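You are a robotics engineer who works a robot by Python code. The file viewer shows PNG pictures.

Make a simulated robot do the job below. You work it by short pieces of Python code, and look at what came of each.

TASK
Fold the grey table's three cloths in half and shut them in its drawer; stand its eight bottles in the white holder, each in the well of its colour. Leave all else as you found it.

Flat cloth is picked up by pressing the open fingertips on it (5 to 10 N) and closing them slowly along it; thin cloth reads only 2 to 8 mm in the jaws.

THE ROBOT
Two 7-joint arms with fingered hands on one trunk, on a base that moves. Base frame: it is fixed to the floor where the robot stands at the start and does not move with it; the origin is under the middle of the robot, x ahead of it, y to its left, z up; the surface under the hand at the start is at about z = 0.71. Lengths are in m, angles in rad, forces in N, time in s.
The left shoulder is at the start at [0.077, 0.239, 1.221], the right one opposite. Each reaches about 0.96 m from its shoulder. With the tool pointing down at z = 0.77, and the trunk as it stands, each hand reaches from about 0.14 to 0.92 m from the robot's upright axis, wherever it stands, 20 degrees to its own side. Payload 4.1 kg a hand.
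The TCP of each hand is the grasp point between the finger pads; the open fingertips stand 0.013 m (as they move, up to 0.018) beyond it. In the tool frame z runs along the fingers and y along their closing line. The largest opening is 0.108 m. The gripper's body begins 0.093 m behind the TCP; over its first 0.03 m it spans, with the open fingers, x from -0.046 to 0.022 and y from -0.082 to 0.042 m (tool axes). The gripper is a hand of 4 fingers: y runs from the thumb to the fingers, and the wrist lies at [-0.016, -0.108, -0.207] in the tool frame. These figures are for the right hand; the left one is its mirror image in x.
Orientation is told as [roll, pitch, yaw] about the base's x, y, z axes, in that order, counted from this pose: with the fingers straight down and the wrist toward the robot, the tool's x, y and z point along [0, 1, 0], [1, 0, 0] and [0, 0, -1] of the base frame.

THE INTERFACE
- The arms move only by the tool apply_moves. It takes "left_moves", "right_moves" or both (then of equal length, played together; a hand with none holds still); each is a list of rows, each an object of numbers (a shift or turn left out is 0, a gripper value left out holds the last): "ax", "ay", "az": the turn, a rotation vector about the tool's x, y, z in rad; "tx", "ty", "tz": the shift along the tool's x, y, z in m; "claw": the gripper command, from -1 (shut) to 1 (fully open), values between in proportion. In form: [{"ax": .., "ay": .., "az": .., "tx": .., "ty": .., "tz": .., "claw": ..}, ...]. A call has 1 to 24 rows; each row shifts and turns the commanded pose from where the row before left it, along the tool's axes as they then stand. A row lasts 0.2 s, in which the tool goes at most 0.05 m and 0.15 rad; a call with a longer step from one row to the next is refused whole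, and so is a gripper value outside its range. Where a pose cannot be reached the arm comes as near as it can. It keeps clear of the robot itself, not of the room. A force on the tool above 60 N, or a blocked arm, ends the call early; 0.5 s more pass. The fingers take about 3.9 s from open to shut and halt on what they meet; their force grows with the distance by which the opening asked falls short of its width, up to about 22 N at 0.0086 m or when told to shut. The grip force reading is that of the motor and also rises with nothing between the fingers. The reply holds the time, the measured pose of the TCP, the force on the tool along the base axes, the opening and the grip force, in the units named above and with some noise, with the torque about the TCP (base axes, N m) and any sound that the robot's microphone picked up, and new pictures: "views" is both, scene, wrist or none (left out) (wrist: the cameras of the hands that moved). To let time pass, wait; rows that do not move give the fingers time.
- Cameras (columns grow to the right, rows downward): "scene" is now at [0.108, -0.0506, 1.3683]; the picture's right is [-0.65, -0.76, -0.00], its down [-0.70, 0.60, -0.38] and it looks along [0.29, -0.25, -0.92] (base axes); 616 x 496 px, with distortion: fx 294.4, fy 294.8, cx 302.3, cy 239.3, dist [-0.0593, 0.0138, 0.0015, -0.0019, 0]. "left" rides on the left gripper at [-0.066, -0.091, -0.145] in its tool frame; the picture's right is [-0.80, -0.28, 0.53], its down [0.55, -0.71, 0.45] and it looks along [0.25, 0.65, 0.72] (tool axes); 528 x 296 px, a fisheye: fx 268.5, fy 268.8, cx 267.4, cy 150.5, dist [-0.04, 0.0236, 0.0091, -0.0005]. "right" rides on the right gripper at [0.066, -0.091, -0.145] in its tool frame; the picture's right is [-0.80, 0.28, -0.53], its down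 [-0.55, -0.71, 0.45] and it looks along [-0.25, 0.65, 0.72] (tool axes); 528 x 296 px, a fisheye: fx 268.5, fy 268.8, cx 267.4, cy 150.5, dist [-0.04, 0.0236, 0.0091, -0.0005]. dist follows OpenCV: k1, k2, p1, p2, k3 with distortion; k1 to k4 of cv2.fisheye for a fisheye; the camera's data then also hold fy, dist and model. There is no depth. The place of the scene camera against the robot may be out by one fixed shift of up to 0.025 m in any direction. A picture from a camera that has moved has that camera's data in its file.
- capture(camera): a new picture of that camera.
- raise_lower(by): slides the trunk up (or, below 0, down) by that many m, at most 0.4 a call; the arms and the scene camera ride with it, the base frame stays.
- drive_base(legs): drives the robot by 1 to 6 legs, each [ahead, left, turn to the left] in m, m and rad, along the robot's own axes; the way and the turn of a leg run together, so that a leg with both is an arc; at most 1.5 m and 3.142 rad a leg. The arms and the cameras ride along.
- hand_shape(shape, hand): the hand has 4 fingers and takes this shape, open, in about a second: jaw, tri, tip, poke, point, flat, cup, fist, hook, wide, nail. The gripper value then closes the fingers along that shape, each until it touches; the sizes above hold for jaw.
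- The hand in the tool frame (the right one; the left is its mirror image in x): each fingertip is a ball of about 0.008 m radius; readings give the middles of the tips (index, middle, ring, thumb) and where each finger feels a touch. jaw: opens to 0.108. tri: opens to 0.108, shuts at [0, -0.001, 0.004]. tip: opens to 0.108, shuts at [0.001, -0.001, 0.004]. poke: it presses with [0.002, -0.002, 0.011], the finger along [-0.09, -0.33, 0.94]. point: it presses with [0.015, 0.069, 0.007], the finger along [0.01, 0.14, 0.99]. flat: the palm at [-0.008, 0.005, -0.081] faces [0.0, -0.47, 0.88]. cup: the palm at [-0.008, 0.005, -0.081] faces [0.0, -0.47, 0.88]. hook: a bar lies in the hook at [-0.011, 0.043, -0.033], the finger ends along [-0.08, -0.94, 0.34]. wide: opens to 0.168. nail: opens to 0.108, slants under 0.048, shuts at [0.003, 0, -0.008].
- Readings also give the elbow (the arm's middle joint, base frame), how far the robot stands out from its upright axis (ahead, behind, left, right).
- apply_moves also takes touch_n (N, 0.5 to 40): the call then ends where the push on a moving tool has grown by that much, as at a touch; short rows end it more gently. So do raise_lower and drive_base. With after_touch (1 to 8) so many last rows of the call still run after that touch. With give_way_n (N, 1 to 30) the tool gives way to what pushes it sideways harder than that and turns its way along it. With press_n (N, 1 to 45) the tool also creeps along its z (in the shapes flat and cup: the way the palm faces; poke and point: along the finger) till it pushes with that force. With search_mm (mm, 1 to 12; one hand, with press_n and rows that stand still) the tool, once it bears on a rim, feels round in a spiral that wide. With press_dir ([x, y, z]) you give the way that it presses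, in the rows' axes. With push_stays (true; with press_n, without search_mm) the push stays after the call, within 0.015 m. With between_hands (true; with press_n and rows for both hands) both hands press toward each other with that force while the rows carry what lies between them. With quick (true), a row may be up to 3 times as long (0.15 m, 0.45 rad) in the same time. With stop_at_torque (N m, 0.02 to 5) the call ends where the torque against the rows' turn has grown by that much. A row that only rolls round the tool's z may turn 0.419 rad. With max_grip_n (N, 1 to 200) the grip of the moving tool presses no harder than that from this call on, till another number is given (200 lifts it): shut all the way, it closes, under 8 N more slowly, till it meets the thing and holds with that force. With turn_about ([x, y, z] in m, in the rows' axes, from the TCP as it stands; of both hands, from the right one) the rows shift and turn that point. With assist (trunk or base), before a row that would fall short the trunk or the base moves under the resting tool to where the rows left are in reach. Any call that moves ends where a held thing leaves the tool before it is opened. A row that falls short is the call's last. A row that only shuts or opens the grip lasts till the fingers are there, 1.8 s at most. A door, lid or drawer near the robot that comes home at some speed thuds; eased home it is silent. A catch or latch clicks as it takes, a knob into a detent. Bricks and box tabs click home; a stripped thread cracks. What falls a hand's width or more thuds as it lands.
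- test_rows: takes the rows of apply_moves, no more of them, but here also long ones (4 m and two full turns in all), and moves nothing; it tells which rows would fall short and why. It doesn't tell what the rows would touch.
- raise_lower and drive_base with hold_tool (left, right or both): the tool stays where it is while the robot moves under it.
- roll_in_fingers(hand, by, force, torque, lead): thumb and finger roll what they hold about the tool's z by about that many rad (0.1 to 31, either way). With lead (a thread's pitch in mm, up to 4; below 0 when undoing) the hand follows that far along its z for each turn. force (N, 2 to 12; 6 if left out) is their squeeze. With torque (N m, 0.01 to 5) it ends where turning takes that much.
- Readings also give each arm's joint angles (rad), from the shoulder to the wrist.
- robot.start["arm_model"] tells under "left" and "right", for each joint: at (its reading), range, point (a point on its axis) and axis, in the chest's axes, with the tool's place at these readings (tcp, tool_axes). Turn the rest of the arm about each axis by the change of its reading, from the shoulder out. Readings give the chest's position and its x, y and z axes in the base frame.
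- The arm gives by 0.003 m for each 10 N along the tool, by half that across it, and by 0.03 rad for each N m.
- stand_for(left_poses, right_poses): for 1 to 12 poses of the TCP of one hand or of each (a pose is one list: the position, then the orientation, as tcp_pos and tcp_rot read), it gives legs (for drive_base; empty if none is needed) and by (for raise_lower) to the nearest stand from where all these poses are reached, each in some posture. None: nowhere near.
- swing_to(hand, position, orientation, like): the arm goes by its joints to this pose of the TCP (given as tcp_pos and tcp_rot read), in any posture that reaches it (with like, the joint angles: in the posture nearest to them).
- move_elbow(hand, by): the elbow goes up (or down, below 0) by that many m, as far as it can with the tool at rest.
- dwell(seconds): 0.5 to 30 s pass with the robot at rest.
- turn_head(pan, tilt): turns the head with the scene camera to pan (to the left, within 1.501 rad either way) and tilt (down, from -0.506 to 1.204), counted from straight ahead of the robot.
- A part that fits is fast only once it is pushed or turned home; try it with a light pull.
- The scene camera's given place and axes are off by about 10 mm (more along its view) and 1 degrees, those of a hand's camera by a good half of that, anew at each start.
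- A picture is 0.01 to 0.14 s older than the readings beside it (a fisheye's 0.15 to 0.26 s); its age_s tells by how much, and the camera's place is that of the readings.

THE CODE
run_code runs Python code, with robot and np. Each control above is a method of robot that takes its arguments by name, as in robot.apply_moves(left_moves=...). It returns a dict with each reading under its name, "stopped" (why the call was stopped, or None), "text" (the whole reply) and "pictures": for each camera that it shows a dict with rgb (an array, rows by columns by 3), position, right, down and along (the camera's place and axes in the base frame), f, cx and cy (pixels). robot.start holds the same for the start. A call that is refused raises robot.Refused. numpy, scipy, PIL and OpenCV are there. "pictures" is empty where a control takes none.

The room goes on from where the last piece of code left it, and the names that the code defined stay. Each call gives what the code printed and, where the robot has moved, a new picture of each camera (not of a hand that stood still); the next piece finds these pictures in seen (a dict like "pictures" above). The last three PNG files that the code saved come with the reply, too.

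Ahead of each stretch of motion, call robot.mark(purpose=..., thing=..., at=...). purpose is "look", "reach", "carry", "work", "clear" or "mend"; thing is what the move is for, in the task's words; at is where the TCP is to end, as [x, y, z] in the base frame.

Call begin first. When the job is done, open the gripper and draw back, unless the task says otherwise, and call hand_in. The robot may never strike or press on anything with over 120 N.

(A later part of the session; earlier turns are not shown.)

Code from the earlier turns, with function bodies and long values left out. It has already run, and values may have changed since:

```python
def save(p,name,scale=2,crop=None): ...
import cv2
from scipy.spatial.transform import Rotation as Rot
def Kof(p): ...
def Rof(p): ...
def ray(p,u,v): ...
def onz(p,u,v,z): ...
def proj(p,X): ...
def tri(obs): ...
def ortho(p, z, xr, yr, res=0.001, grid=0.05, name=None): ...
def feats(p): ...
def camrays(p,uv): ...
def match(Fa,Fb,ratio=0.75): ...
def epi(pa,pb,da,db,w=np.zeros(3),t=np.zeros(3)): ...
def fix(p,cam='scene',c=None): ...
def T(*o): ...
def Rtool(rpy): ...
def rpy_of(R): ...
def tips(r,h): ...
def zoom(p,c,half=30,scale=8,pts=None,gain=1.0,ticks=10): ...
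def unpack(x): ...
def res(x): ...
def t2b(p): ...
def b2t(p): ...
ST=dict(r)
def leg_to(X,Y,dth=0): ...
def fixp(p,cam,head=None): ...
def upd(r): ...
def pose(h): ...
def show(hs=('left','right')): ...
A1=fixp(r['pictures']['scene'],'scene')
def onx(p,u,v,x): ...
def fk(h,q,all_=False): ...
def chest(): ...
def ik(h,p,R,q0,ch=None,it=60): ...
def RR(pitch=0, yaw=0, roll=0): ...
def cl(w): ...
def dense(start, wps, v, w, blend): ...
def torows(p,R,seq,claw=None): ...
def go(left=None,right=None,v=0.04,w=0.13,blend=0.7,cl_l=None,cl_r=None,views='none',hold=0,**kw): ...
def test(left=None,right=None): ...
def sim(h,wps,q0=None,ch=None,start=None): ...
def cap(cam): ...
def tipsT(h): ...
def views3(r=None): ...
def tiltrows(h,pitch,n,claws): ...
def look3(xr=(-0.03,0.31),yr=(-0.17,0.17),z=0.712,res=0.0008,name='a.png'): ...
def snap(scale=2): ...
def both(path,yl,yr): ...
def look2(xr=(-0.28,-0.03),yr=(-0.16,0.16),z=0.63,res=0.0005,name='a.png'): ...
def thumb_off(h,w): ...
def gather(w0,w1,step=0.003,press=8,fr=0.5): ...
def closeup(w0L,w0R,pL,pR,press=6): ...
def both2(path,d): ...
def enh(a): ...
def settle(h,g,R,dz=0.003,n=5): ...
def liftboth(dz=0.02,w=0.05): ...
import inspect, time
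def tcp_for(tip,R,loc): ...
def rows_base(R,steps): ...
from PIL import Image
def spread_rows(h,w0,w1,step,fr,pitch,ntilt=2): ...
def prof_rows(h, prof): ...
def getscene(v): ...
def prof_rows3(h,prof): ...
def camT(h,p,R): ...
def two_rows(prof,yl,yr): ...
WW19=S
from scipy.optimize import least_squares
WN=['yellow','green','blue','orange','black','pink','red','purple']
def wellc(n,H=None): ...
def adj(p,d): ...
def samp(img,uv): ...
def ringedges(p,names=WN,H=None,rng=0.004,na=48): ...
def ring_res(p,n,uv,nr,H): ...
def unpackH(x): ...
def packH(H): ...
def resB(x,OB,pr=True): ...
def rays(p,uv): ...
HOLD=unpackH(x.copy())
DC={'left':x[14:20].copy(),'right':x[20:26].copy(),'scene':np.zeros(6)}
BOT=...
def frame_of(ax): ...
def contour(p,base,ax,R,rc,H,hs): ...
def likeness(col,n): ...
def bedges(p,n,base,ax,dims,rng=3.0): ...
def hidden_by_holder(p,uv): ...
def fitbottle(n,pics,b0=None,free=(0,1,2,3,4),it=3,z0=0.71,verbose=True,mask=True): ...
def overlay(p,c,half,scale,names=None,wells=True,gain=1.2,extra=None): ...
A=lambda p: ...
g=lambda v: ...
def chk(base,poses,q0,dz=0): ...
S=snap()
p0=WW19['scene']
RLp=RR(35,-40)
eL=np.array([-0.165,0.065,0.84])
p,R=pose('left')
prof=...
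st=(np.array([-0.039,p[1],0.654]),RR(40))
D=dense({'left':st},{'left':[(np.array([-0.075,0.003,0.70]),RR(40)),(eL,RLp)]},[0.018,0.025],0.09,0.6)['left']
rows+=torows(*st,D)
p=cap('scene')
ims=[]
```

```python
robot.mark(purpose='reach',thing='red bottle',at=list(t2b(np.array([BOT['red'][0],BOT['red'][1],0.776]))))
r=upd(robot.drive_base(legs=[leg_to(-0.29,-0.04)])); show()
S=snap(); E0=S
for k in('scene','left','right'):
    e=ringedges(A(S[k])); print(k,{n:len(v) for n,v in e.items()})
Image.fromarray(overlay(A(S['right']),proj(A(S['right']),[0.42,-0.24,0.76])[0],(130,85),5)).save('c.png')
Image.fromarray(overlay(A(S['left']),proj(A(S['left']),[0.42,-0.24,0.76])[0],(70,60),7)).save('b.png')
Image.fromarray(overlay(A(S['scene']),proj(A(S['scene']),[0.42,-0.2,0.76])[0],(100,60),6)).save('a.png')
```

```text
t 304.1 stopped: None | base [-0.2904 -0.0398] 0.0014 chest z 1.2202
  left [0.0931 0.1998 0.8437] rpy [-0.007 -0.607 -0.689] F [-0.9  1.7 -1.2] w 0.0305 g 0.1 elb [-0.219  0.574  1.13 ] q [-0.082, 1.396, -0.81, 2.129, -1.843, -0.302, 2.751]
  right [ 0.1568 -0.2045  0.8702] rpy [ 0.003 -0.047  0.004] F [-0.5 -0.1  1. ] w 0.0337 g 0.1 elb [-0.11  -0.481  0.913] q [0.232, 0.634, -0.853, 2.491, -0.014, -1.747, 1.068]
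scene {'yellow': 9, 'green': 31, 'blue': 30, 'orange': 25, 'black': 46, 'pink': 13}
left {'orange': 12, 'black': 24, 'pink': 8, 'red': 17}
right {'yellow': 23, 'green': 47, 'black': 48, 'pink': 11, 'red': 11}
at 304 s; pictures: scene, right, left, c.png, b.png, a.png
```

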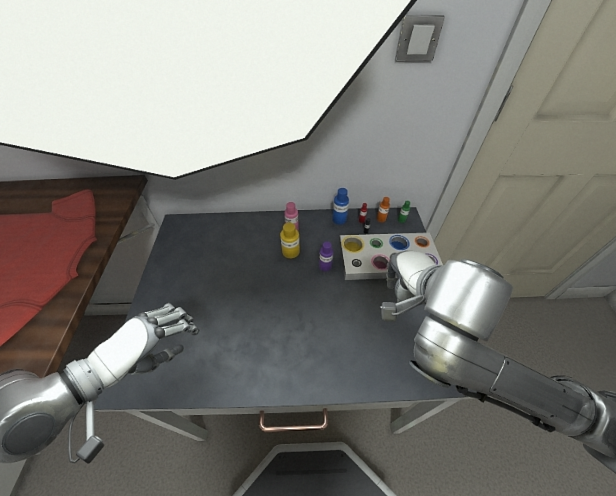

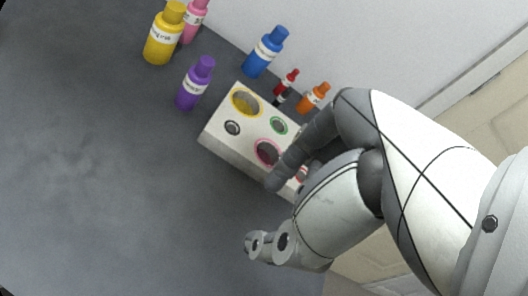

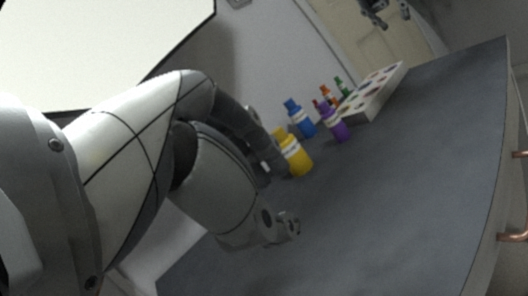

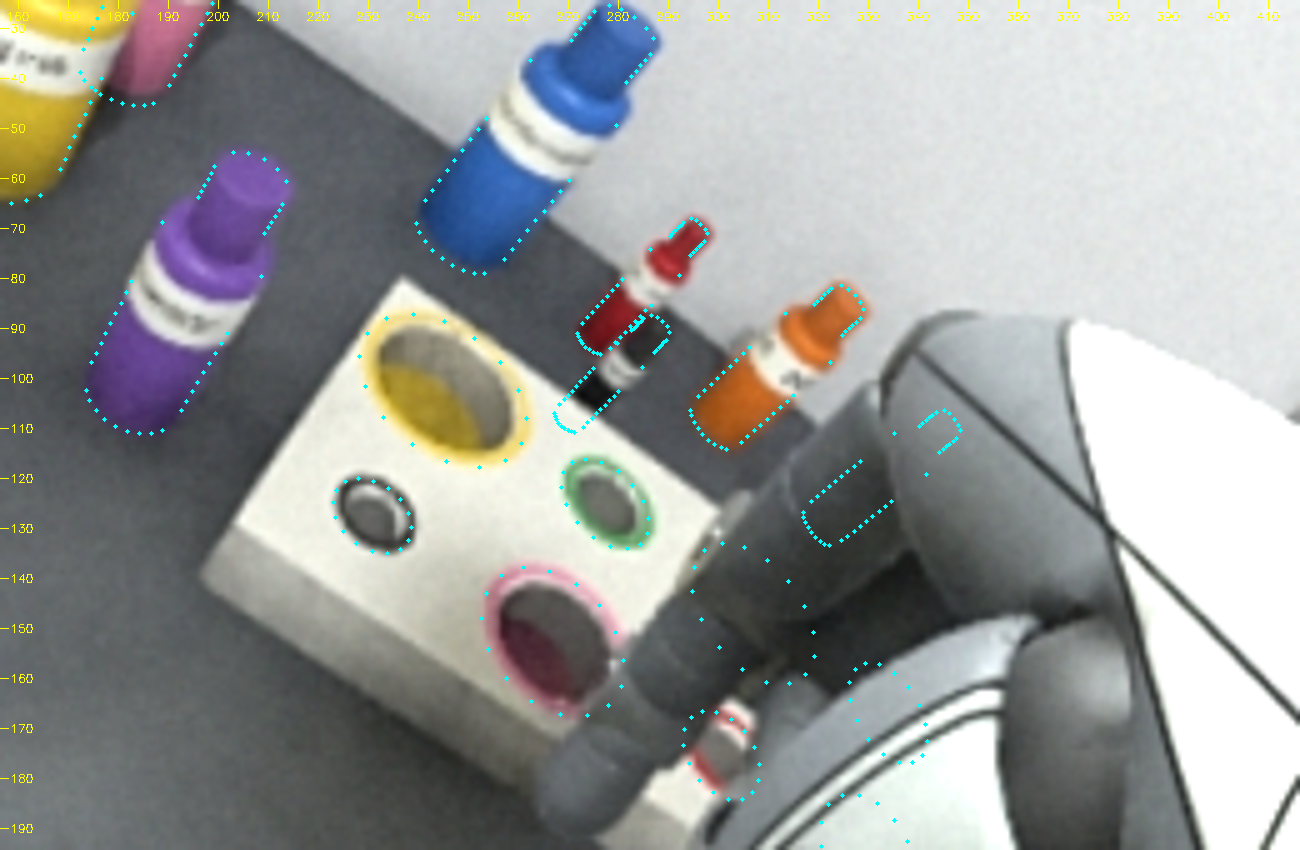

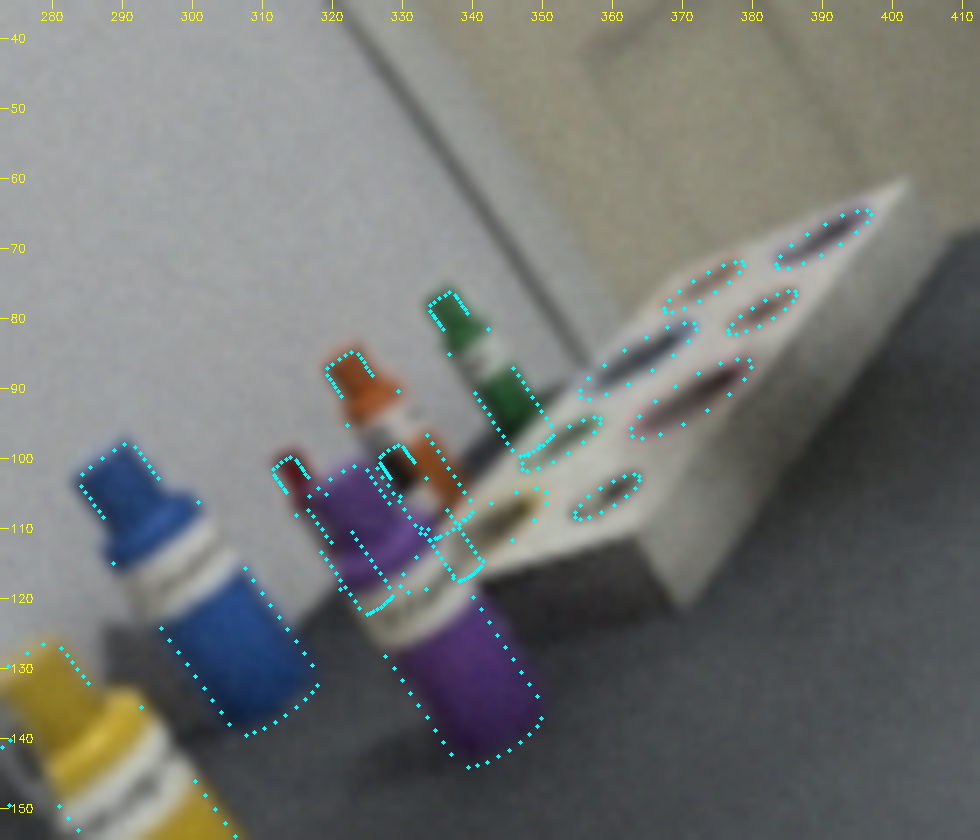

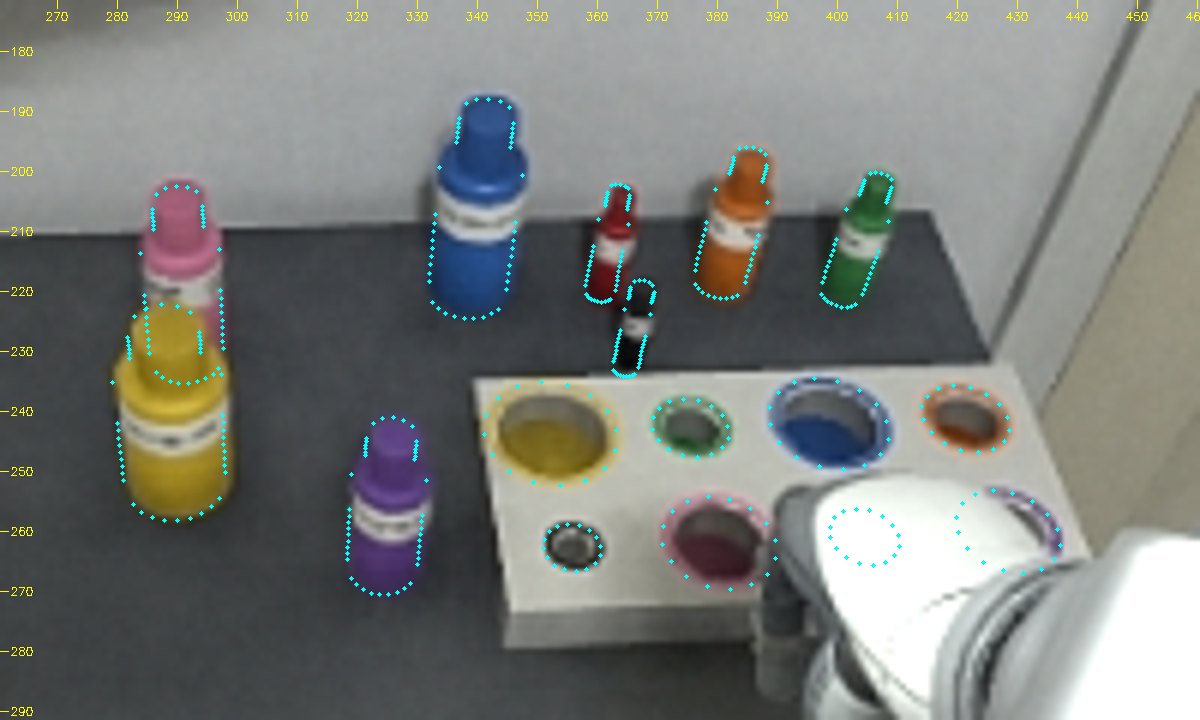

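```python
PC=np.array([0.0,-0.0008,0.004])
def tcp_pinch(P,R): return np.array(P,float)-R@PC
Rv=RR(0,0)
b=BOT['red']; hov=tcp_pinch([b[0],b[1],0.71+b[4]+0.016],Rv)
P=[(np.array([0.42,-0.217,0.85]),RR(1,0)),(hov+[-0.004,0,0.018],Rv),(hov,Rv)]
test(right=P)
r=go(right=P,v=[0.04,0.03,0.012],cl_r=cl(0.03),hold=1); show(['right']); print(ST['right_fingertips'])
S=snap(); R1p=S
def tipdots(p,h='right'):
    out=[]
    for t in tipsT(h)[[0,3]]:
        d=t-p['position']; d/=np.linalg.norm(d); e1=np.cross(d,[0,0,1.]); e1/=np.linalg.norm(e1); e2=np.cross(d,e1)
        a=np.linspace(0,2*np.pi,14,endpoint=False); out+=list(proj(p,t+0.008*(np.outer(np.cos(a),e1)+np.outer(np.sin(a),e2))))
    return out
q=A(S['right']); Image.fromarray(overlay(q,(235,205),(110,88),5,extra=tipdots(q))).save('c.png')
q=A(S['left']); Image.fromarray(overlay(q,proj(q,[0.5,-0.22,0.78])[0],(40,40),9,extra=tipdots(q))).save('b.png')
q=A(S['scene']); Image.fromarray(overlay(q,proj(q,[0.5,-0.22,0.78])[0],(45,40),9,extra=tipdots(q))).save('a.png')
```

```text
every row is in reach
right fingertips at the last pose, as now bent (base frame): [[0.665, -0.565, 0.797], [0.635, -0.566, 0.852], [0.626, -0.581, 0.86], [0.616, -0.552, 0.798]]
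t 307.2 stopped: None | base [-0.2904 -0.0398] 0.0024 chest z 1.2207
  right [ 0.5166 -0.2212  0.8005] rpy [ 0.003  0.    -0.001] F [0.1 0.  1.3] w 0.0316 g 0.0 elb [ 0.091 -0.37   1.001] q [0.819, 0.414, -0.731, 1.168, 0.412, -1.072, 0.747]
[[0.0004, 0.0229, 0.0045], [-0.0102, -0.004, -0.0504], [-0.0264, -0.0079, -0.0602], [-0.0012, -0.0232, 0.0034]]
at 307 s; pictures: scene, right, c.png, b.png, a.png
```

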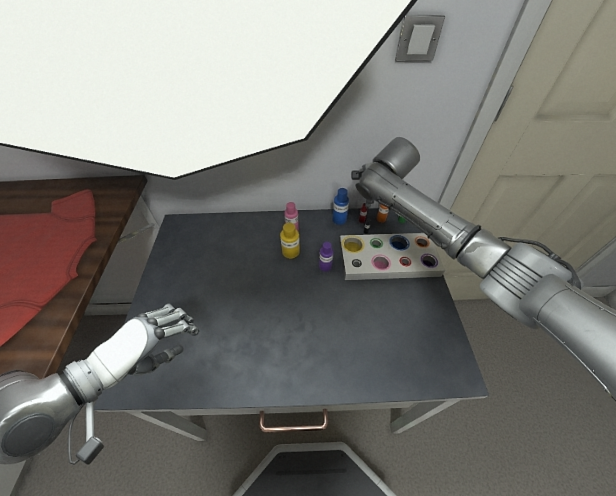

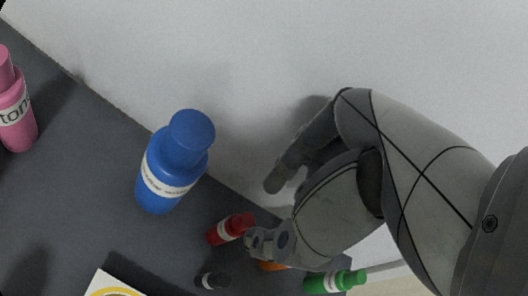

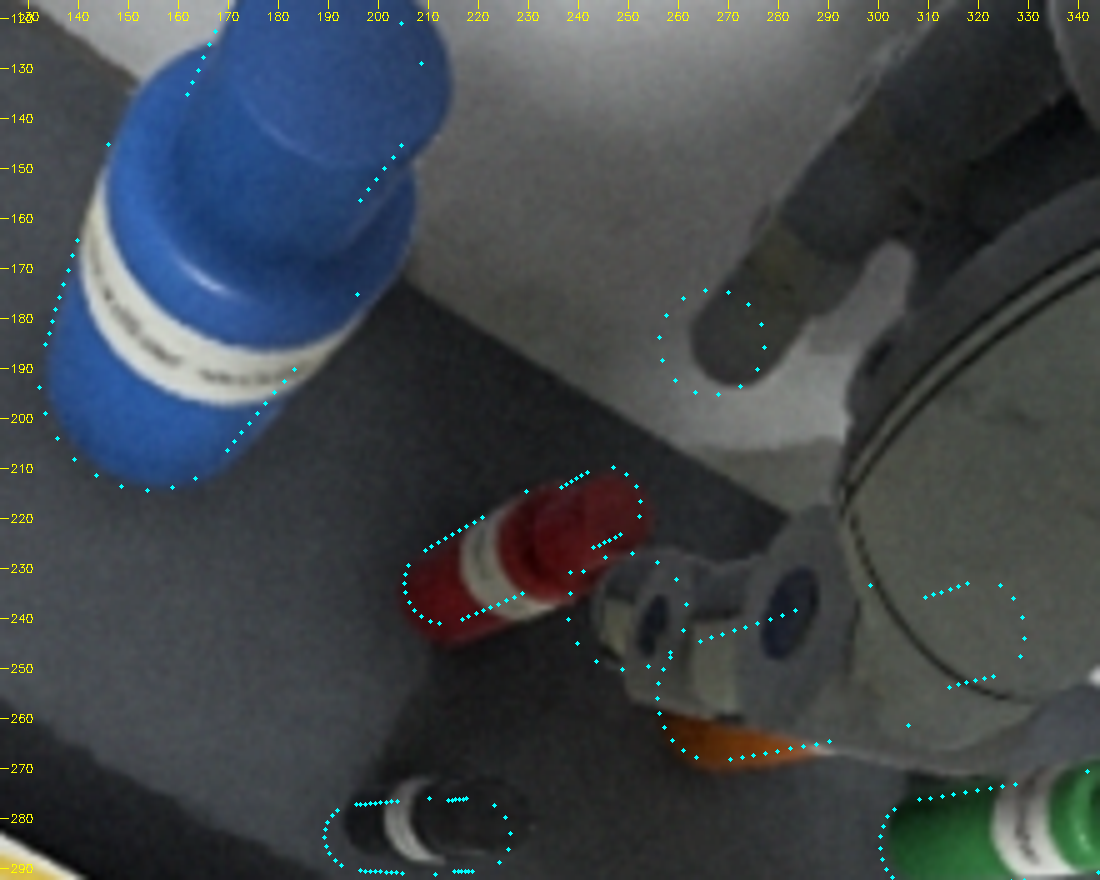

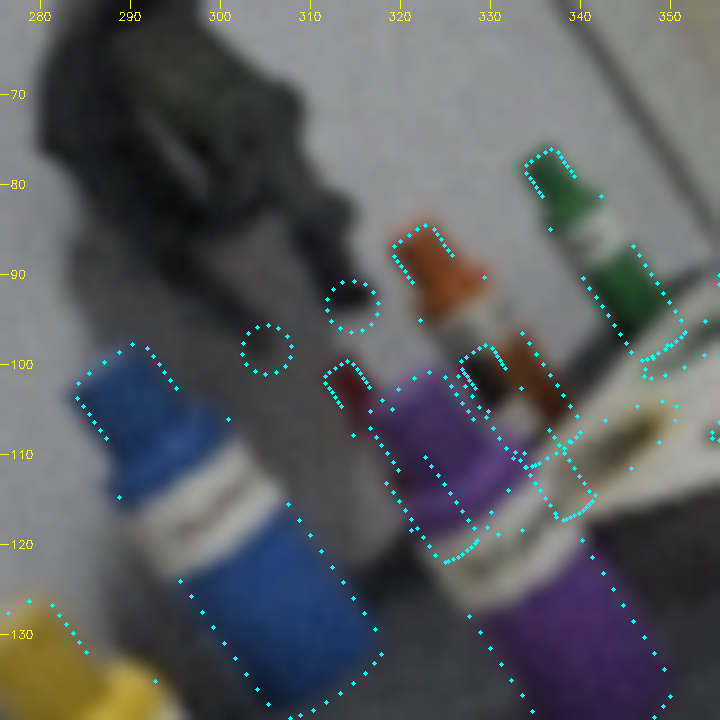

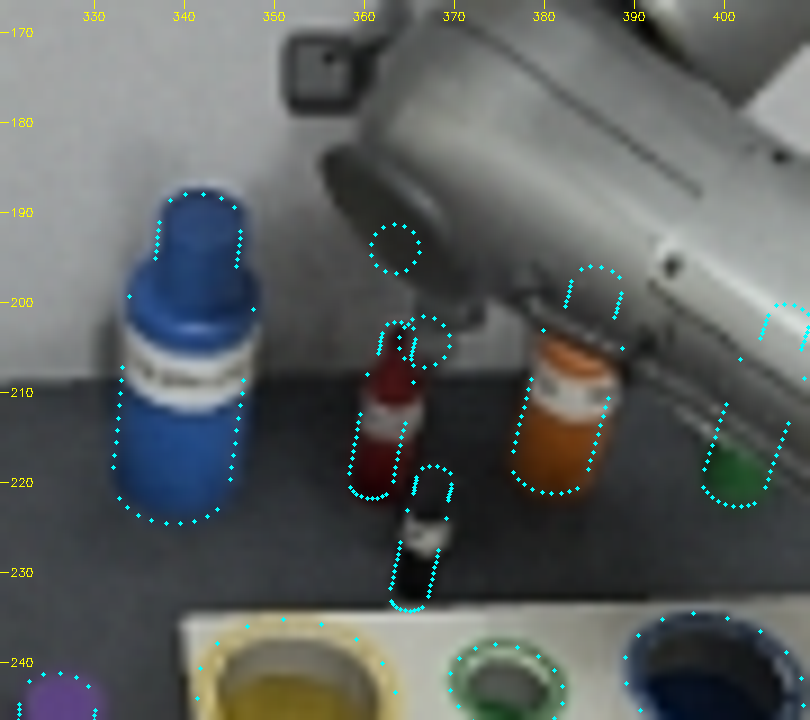

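```python
BN=list(BOT)
VIEWS=[dict(p=globals()[nm][k],old=True,bots=list(BN),wells=list(WN)) for nm,k in(('WW0','left'),('WW0','right'),('WW2','left'),('WW2','right'),('WW5','left'),('WW5','right'),('WW6','left'),('WW6','right'),('WW7','right'),('WW9','left'),('WW9','right'),('WW19','scene'))]
VIEWS+=[dict(p=V[k],old=False,bots=list(BN),wells=list(WN)) for V,k in((E0,'scene'),(E0,'left'),(E0,'right'),(R1p,'right'))]
TIPOBS=[(R1p['right'],tipsT('right')[0].copy(),np.array([272.1,184.4]))]
OLD=np.zeros(3)
def vadj(v,DCx=None,OLDx=None):
    q=adj(v['p'],(DCx or DC)[v['p']['cam']])
    if v['old']:
        o=OLD if OLDx is None else OLDx; Rz=Rot.from_euler('z',o[2]).as_matrix(); c=np.array([0.36,-0.27,0])
        q['position']=c+Rz@(q['position']-c)+[o[0],o[1],0]
        for k in('right','down','along'): q[k]=Rz@q[k]
    return q
def detect(v,rng=3.0):
    q=vadj(v); v['re']={n:(e,rays(q,e)) for n,e in ringedges(q,v['wells']).items()}; v['be']={}
    for n in v['bots']:
        b=BOT[n]; sc=q['f']/np.linalg.norm(np.array([b[0],b[1],0.77])-q['position'])
        e=bedges(q,n,np.array([b[0],b[1],0.71]),[0,0,1],b[2:6],max(1.5,rng*min(2.2,sc/800)))
        if e is None: continue
        ok=~np.isnan(e[:,0])
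        if b[0]>0.43 and ok.any(): ok[ok]&=~hidden_by_holder(q,e[ok])
        if ok.sum()>=6: v['be'][n]=(e,ok)
def packall(): return np.r_[packH(HOLD),DC['left'],DC['right'],DC['scene'],OLD,0.1,np.concatenate([BOT[n][:5] for n in BN])]
def resall(x,parts=False):
    H=unpackH(x); D=dict(left=x[14:20],right=x[20:26],scene=x[26:32]); O=x[32:35]; out=[]; info=[]
    for v in VIEWS:
        q=vadj(v,D,O); rr=[ring_res(q,n,uv,nr,H)-x[35] for n,(uv,nr) in v['re'].items()]
        for n,(e,ok) in v['be'].items():
            c=x[36+5*BN.index(n):41+5*BN.index(n)]; uv,n2,T=contour(q,np.array([c[0],c[1],0.71]),[0,0,1],c[2],c[3],c[4],0.79*c[4]); rr.append(((e-uv)*n2).sum(1)[ok])
        if rr: out.append(np.concatenate(rr)); info.append((v['p']['cam'],len(out[-1]),round(float(np.median(np.abs(out[-1]))),2)))
    if parts: return info
    r=np.concatenate(out)*0.4
    tp=np.concatenate([(proj(adj(p,D[p['cam']]),X)[0]-uv)*0.9 for p,X,uv in TIPOBS])
    return np.r_[r,tp,x[14:17]/0.008,x[17:20]/0.003,x[20:23]/0.008,x[23:26]/0.003,x[26:29]/0.008,x[29:32]/0.006,O[:2]/0.002,O[2]/0.004,x[35]/0.4]
def rho_mixed(nprior):
    def rho(z):
        t=1+z; o=np.vstack([2*(t**0.5-1),t**-0.5,-0.5*t**-1.5]); o[0,-nprior:]=z[-nprior:]; o[1,-nprior:]=1; o[2,-nprior:]=0; return o
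    return rho
def bundle(rng=3.0):
    global HOLD,OLD
    for v in VIEWS: detect(v,rng)
    x=least_squares(resall,packall(),loss=rho_mixed(22+2*len(TIPOBS)),f_scale=0.2,x_scale=0.001,max_nfev=12).x
    HOLD=unpackH(x.copy()); DC['left'],DC['right'],DC['scene']=x[14:20].copy(),x[20:26].copy(),x[26:32].copy(); OLD=x[32:35].copy()
    for i,n in enumerate(BN): BOT[n]=np.r_[x[36+5*i:41+5*i],0.79*x[40+5*i]]
    return x
DC['left']=np.zeros(6); DC['right']=np.zeros(6); HOLD['c']=np.array([0.362,-0.2705]); HOLD['a']=0.003; HOLD['z']=0.741
t0=time.time(); x=bundle(3.0); print(time.time()-t0)
print(np.round(x[:14],4)); print(np.round(x[14:32].reshape(3,6),4),np.round(x[32:36],4)); print(resall(x,True))
for n in BN: print(n,np.round(BOT[n],4))
```

```text
47.97604990005493
[ 0.3631 -0.2715  0.0022  0.0657  0.0656  0.7397  0.0311  0.0179  0.028   0.0203  0.0129  0.0252  0.0154  0.0229]
[[ 0.0045  0.0029  0.0023 -0.0002  0.002  -0.0011]
 [-0.0065  0.0012 -0.0042 -0.0004 -0.0022 -0.0006]
 [-0.0008 -0.0023 -0.0013 -0.0009  0.0009 -0.001 ]] [ 0.0012 -0.0008 -0.0001  0.1075]
[('left', 309, 0.21), ('right', 337, 0.28), ('left', 168, 0.32), ('right', 149, 0.26), ('left', 417, 0.38), ('right', 395, 0.28), ('left', 351, 0.32), ('right', 382, 0.19), ('right', 118, 0.24), ('left', 340, 0.25), ('right', 332, 0.22), ('scene', 313, 0.22), ('scene', 404, 0.18), ('left', 194, 0.28), ('right', 396, 0.22), ('right', 107, 0.47)]
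yellow [0.3986 0.0032 0.0244 0.0156 0.1031 0.0814]
pink [ 0.4824 -0.0017  0.0192  0.012   0.1017  0.0804]
purple [ 0.3436 -0.0923  0.0163  0.0106  0.092   0.0727]
blue [ 0.5198 -0.15    0.0208  0.0136  0.1162  0.0918]
red [ 0.5121 -0.2191  0.0082  0.0057  0.0693  0.0548]
black [ 0.4646 -0.2245  0.0061  0.0056  0.0534  0.0422]
orange [ 0.5179 -0.2829  0.0135  0.0083  0.0837  0.0661]
green [ 0.5102 -0.3466  0.0111  0.007   0.0754  0.0595]
at 307 s; pictures: none, as the robot has not moved
```

```python
x=bundle(2.0)
print(np.round(x[:14],4)); print(np.round(x[14:32].reshape(3,6),4),np.round(x[32:36],4)); print(resall(x,True))
for n in BN: print(n,np.round(BOT[n],4))
q=A(R1p['right']); Image.fromarray(overlay(q,(245,205),(120,90),5,extra=tipdots(q),gain=1.6)).save('c.png')
```

```text
[ 0.3632 -0.2716  0.0022  0.0657  0.0656  0.7396  0.0311  0.018   0.028   0.0203  0.0129  0.0252  0.0155  0.0229]
[[ 0.005   0.0028  0.0026 -0.0002  0.0021 -0.0012]
 [-0.0063  0.0013 -0.0045 -0.0003 -0.0021 -0.0006]
 [-0.0007 -0.0023 -0.0007 -0.0011  0.001  -0.001 ]] [ 0.0013 -0.0008 -0.      0.1045]
[('left', 340, 0.18), ('right', 351, 0.28), ('left', 183, 0.31), ('right', 169, 0.24), ('left', 423, 0.41), ('right', 403, 0.27), ('left', 367, 0.3), ('right', 392, 0.19), ('right', 135, 0.23), ('left', 382, 0.25), ('right', 339, 0.22), ('scene', 338, 0.21), ('scene', 438, 0.16), ('left', 233, 0.28), ('right', 397, 0.22), ('right', 125, 0.47)]
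yellow [0.3988 0.0032 0.0246 0.0157 0.1032 0.0816]
pink [ 0.4834 -0.0012  0.0194  0.012   0.1017  0.0804]
purple [ 0.3436 -0.0922  0.0163  0.0107  0.0922  0.0729]
blue [ 0.5199 -0.1499  0.021   0.0134  0.1161  0.0918]
red [ 0.5118 -0.2191  0.0084  0.0058  0.0698  0.0551]
black [ 0.4652 -0.2244  0.0063  0.0055  0.0535  0.0422]
orange [ 0.5176 -0.2828  0.0134  0.0083  0.0837  0.0661]
green [ 0.5099 -0.3464  0.0111  0.007   0.0756  0.0598]
at 307 s; pictures: c.png
```

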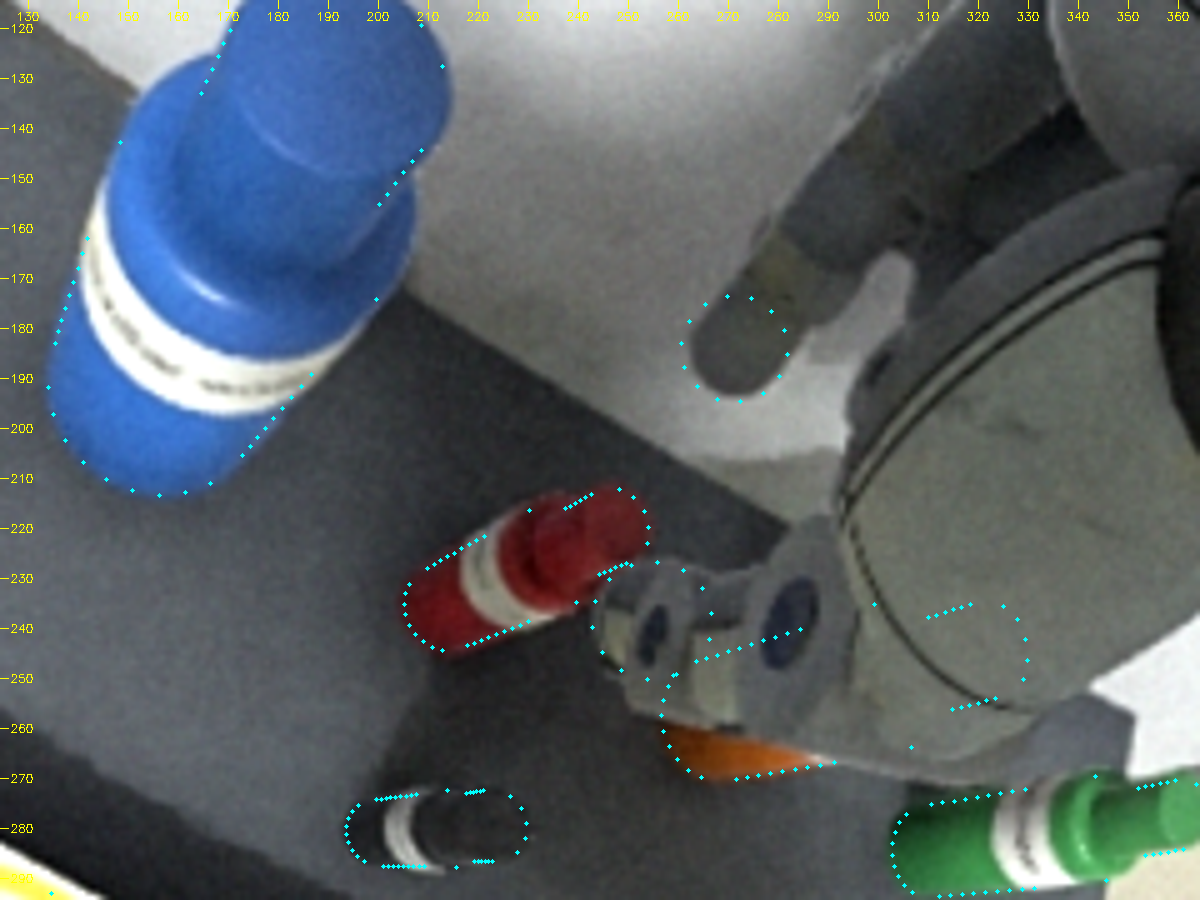

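```python
def grip_pt(n,depth=None):
    b=BOT[n]; capH=b[4]-b[5]
    d=depth if depth is not None else min(0.011,max(0.0062,0.45*capH))
    return np.array([b[0],b[1],0.71+b[4]-d])
def touches(r): return [l for l in r['text'].split('\n') if 'right_touch' in l or 'heard' in l]
gp=grip_pt('red'); G=tcp_pinch(gp,Rv)
r=go(right=[(G+[0,0,0.012],Rv),(G,Rv)],v=0.009,blend=0.5,cl_r=cl(0.024)); show(['right']); print('err',np.round(pose('right')[0]-G,4))
r=upd(robot.apply_moves(right_moves=[dict(claw=-1.0)],max_grip_n=8)); show(['right']); print(ST['right_fingertips'])
S=snap(); R2p=S
q=A(S['right']); Image.fromarray(overlay(q,(255,205),(65,50),9,names=['red'],gain=1.7)).save('c.png')
q=A(S['scene']); Image.fromarray(overlay(q,proj(q,[0.5,-0.22,0.78])[0],(45,40),9)).save('a.png')
```

```text
t 308.7 stopped: None | base [-0.2904 -0.0398] 0.0014 chest z 1.2207
  right [ 0.5122 -0.2183  0.7771] rpy [-0.007 -0.    -0.001] F [ 0.7  0.  -0.3] w 0.0263 g 0.1 elb [ 0.086 -0.363  0.992] q [0.799, 0.391, -0.745, 1.131, 0.38, -1.033, 0.757]
err [-0.0004  0.0008 -0.0001]
t 310.4 stopped: None | base [-0.2904 -0.0398] 0.0014 chest z 1.2207
  right [ 0.5123 -0.2184  0.7771] rpy [-0.007 -0.    -0.001] F [ 1.3 -0.   0.4] w 0.0108 g 7.9 elb [ 0.086 -0.363  0.992] q [0.799, 0.393, -0.745, 1.131, 0.38, -1.033, 0.757]
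  > right_touch: [[-0.0005, 0.0071, 0.0027], -, -, [0.0012, -0.0053, 0.0035]]
[[0.0007, 0.0125, 0.0042], [-0.0092, -0.0038, -0.0554], [-0.0279, -0.0076, -0.0652], [0.0002, -0.012, 0.0033]]
at 310 s; pictures: scene, right, b.png, c.png, a.png
```

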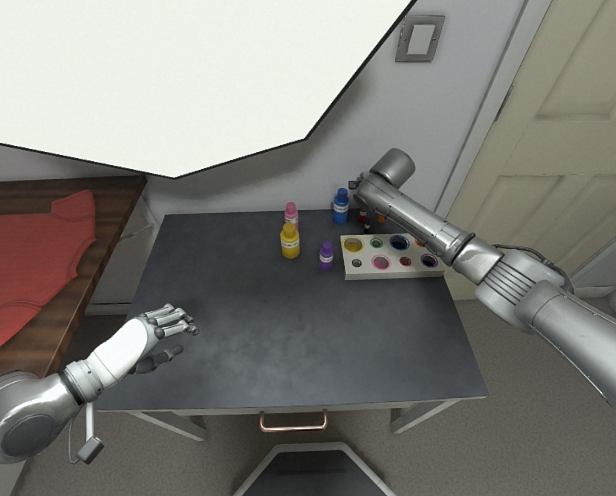

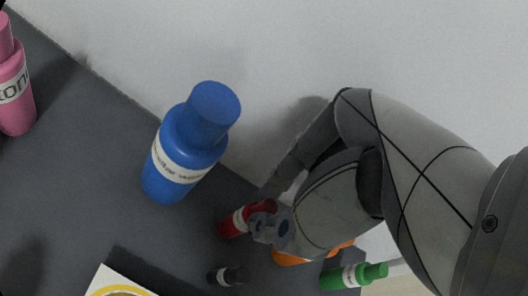

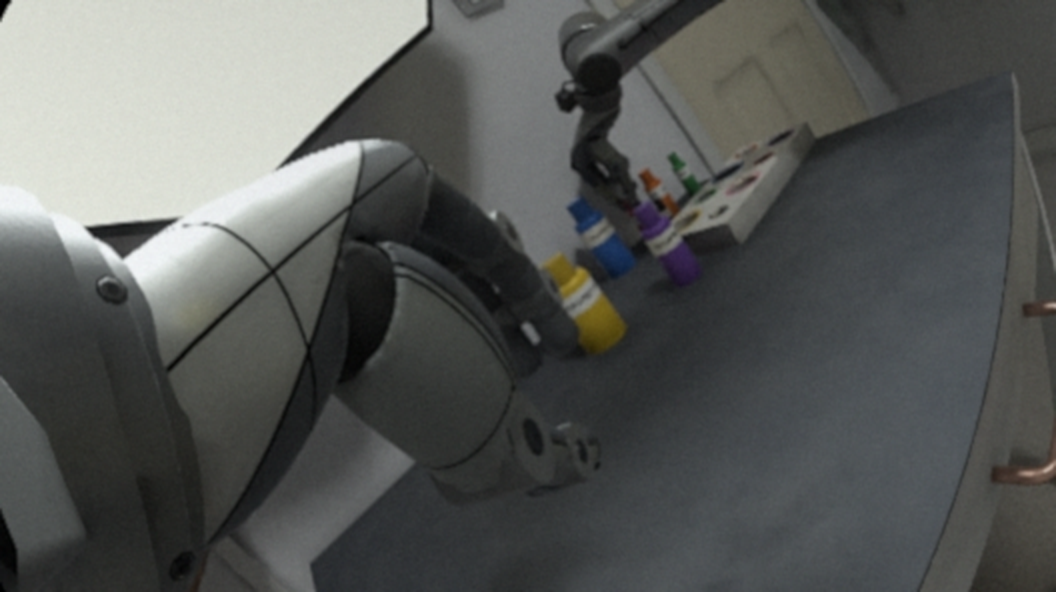

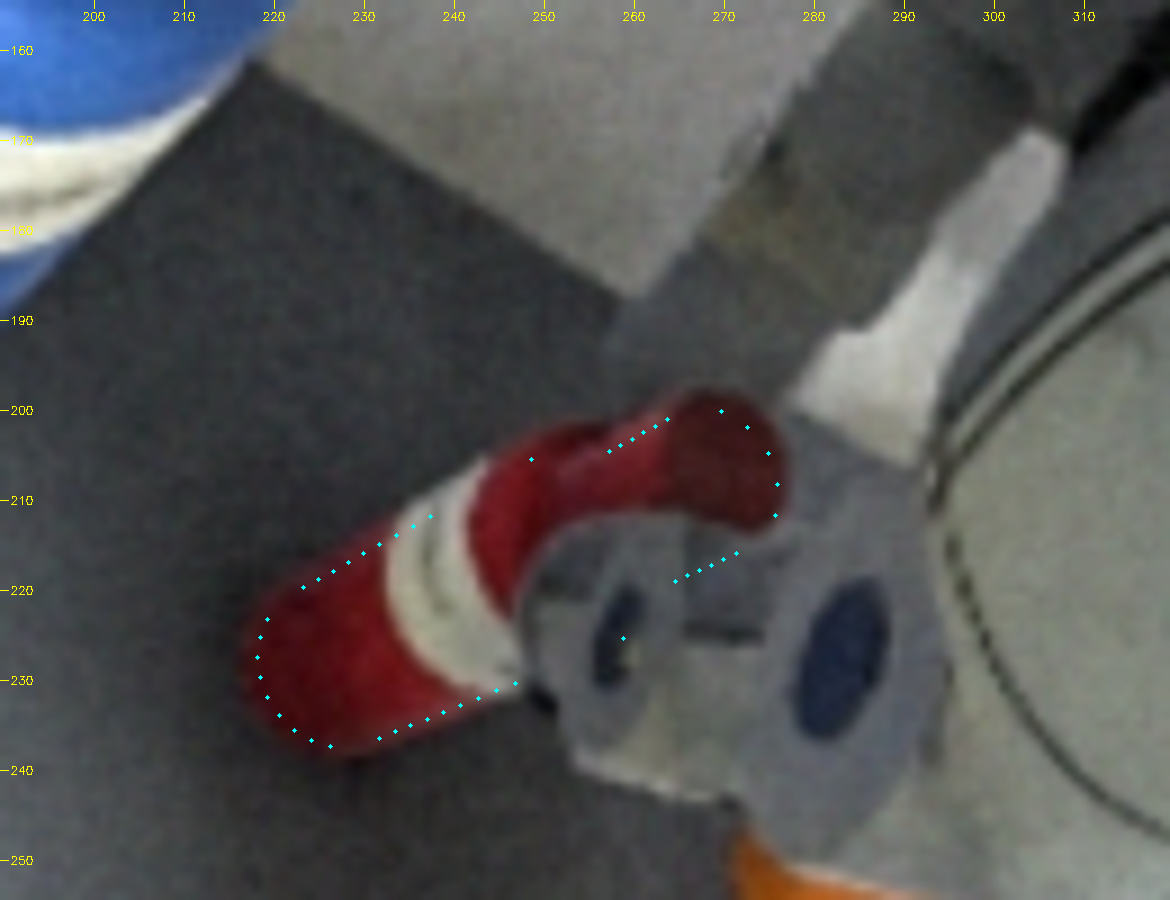

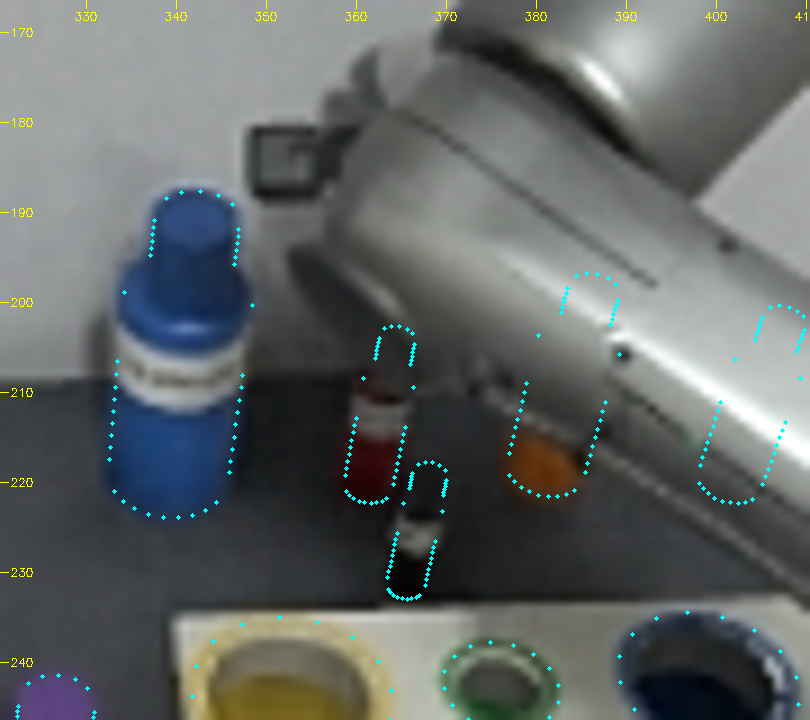

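```python
import re as _re
def touchpts():
    t=ST.get('right_touch'); return t
print(repr(touchpts()))
HELD={}
def note_grasp(n):
    p,R=pose('right'); b=BOT[n]; ft=np.array(ST['right_fingertips']); mid=(ft[0]+ft[3])/2+np.array([0,0.0006,0])
    top=p+R@mid; base=np.array([b[0],b[1],0.71])
    HELD.update(n=n,base_t=R.T@(base-p),grip_t=mid,gh=top[2]-0.71,R=R.copy())
    print('grip point',np.round(top,4),'offset from axis',np.round(top[:2]-base[:2],4))
def tcp_for_base(B,R): return np.array(B,float)-R@HELD['base_t']
note_grasp('red'); BOT['red'][2]=0.0088; BOT['red'][3]=0.006
W=wellc('red'); p,R=pose('right')
hov=tcp_for_base(W+[0,0,0.008],Rv)
P=[(p+[0,0,0.03],Rv),(np.array([0.497,-0.226,0.851]),Rv),(np.array([0.44,-0.252,0.853]),Rv),(hov+[0.006,0.003,0.02],Rv),(hov,Rv)]
robot.mark(purpose='carry',thing='red bottle',at=list(t2b(tcp_for_base(W+[0,0,-0.025],Rv))))
r=go(right=P,v=[0.018,0.025,0.03,0.03,0.012],hold=1); show(['right']); print('err',np.round(pose('right')[0]-hov,4))
S=snap(); R3p=S
def held_pose():
    p,R=pose('right'); B=p+R@HELD['base_t']; T=p+R@HELD['grip_t']; return B,T
def inhand(pics,it=3,rng=4.0,verbose=True):
    n=HELD['n']; b=BOT[n]; B0_,T0_=held_pose(); x=np.zeros(5)
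    def geo(x):
        B=B0_+[x[0],x[1],0]; T=T0_+[x[2],x[3],0]; ax=(T-B)/np.linalg.norm(T-B); return B,ax,(b[2]+x[4],b[3],b[4],b[5])
    for k in range(it):
        E=[]
        for q in pics:
            B,ax,dm=geo(x); e=bedges(q,n,B,ax,dm,(rng if k==0 else 2.0)*(1 if q['cam']=='right' else 0.6))
            if e is None: continue
            ok=~np.isnan(e[:,0])
            if ok.sum()>=4: E.append((q,e,ok))
        def res(x):
            B,ax,dm=geo(x); out=[]
            for q,e,ok in E:
                uv,n2,T=contour(q,B,ax,*dm); out.append(((e-uv)*n2).sum(1)[ok])
            return np.r_[np.concatenate(out),x[2:4]/0.0012*0.8,x[4]/0.0004*0.5,x[0:2]/0.02]
        s=least_squares(res,x,loss='soft_l1',f_scale=0.5,x_scale=0.001); x=s.x
    B,ax,dm=geo(x)
    if verbose: print('in hand: base',np.round(B,4),'shift',np.round(x*1000,1),'tilt deg',np.round(np.degrees(ax[:2]),1),'pts',[int(o.sum()) for _,_,o in E],'med %.2f'%np.median(np.abs(s.fun)))
    return B,ax,dm,E
def holder_shift(q,names=None):
    e=ringedges(q,names or WN,rng=0.003); e={n:(v,rays(q,v)) for n,v in e.items()}
    if not e: print('no rings'); return np.zeros(2)
    def f(d):
        H2=dict(HOLD); H2['c']=HOLD['c']+d
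        return np.r_[np.concatenate([ring_res(q,n,uv,nr,H2)-0.1 for n,(uv,nr) in e.items()]),d/0.01]
    s=least_squares(f,[0,0],loss='soft_l1',f_scale=0.4,x_scale=0.001); print('holder shift',q['cam'],np.round(s.x*1000,1),{n:len(v[0]) for n,v in e.items()}); return s.x
def view_held(S,B,ax,dm,E=(),gain=1.4):
    out=[]
    for k,half,sc in(('right',(70,55),7),('scene',(28,38),10)):
        q=A(S[k]); ex=list(contour(q,B,ax,*dm)[0]); c=proj(q,B+ax*0.02)[0]
        im=overlay(q,c,half,sc,names=[],extra=ex,gain=gain); out.append(im[:760])
    Image.fromarray(np.hstack(out)).save('a.png')
q=A(S['right']); B,ax,dm,E=inhand([q]); d=holder_shift(q); view_held(S,B,ax,dm)
print('to well',np.round(W[:2]+d-B[:2],4))
```

```text
[[-0.0005, 0.0071, 0.0027], None, None, [0.0012, -0.0053, 0.0035]]
grip point [ 0.5132 -0.218   0.7733] offset from axis [0.0014 0.0011]
t 313.5 stopped: None | base [-0.2904 -0.0398] 0.0014 chest z 1.2203
  right [ 0.3305 -0.305   0.8144] rpy [ 0.002 -0.    -0.001] F [ 0.8 -0.8  0.1] w 0.0098 g 7.9 elb [-0.058 -0.508  0.956] q [0.377, 0.724, -0.62, 1.948, 0.342, -1.309, 0.859]
  > right_touch: [[-0.0002, 0.0058, 0.004], -, -, [-0.0001, -0.0058, 0.0032]]
err [-0.0006 -0.0007 -0.0003]
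in hand: base [ 0.3281 -0.3049  0.7473] shift [-1.8  0.2 -0.4 -1.1  0.5] tilt deg [ 2.5 -0.7] pts [21] med 0.34
holder shift right [-2.4 -0.6] {'yellow': 34, 'green': 47, 'blue': 18, 'black': 47, 'pink': 32, 'purple': 13}
to well [-0.0001 -0.0002]
at 314 s; pictures: scene, right, b.png, c.png, a.png
```

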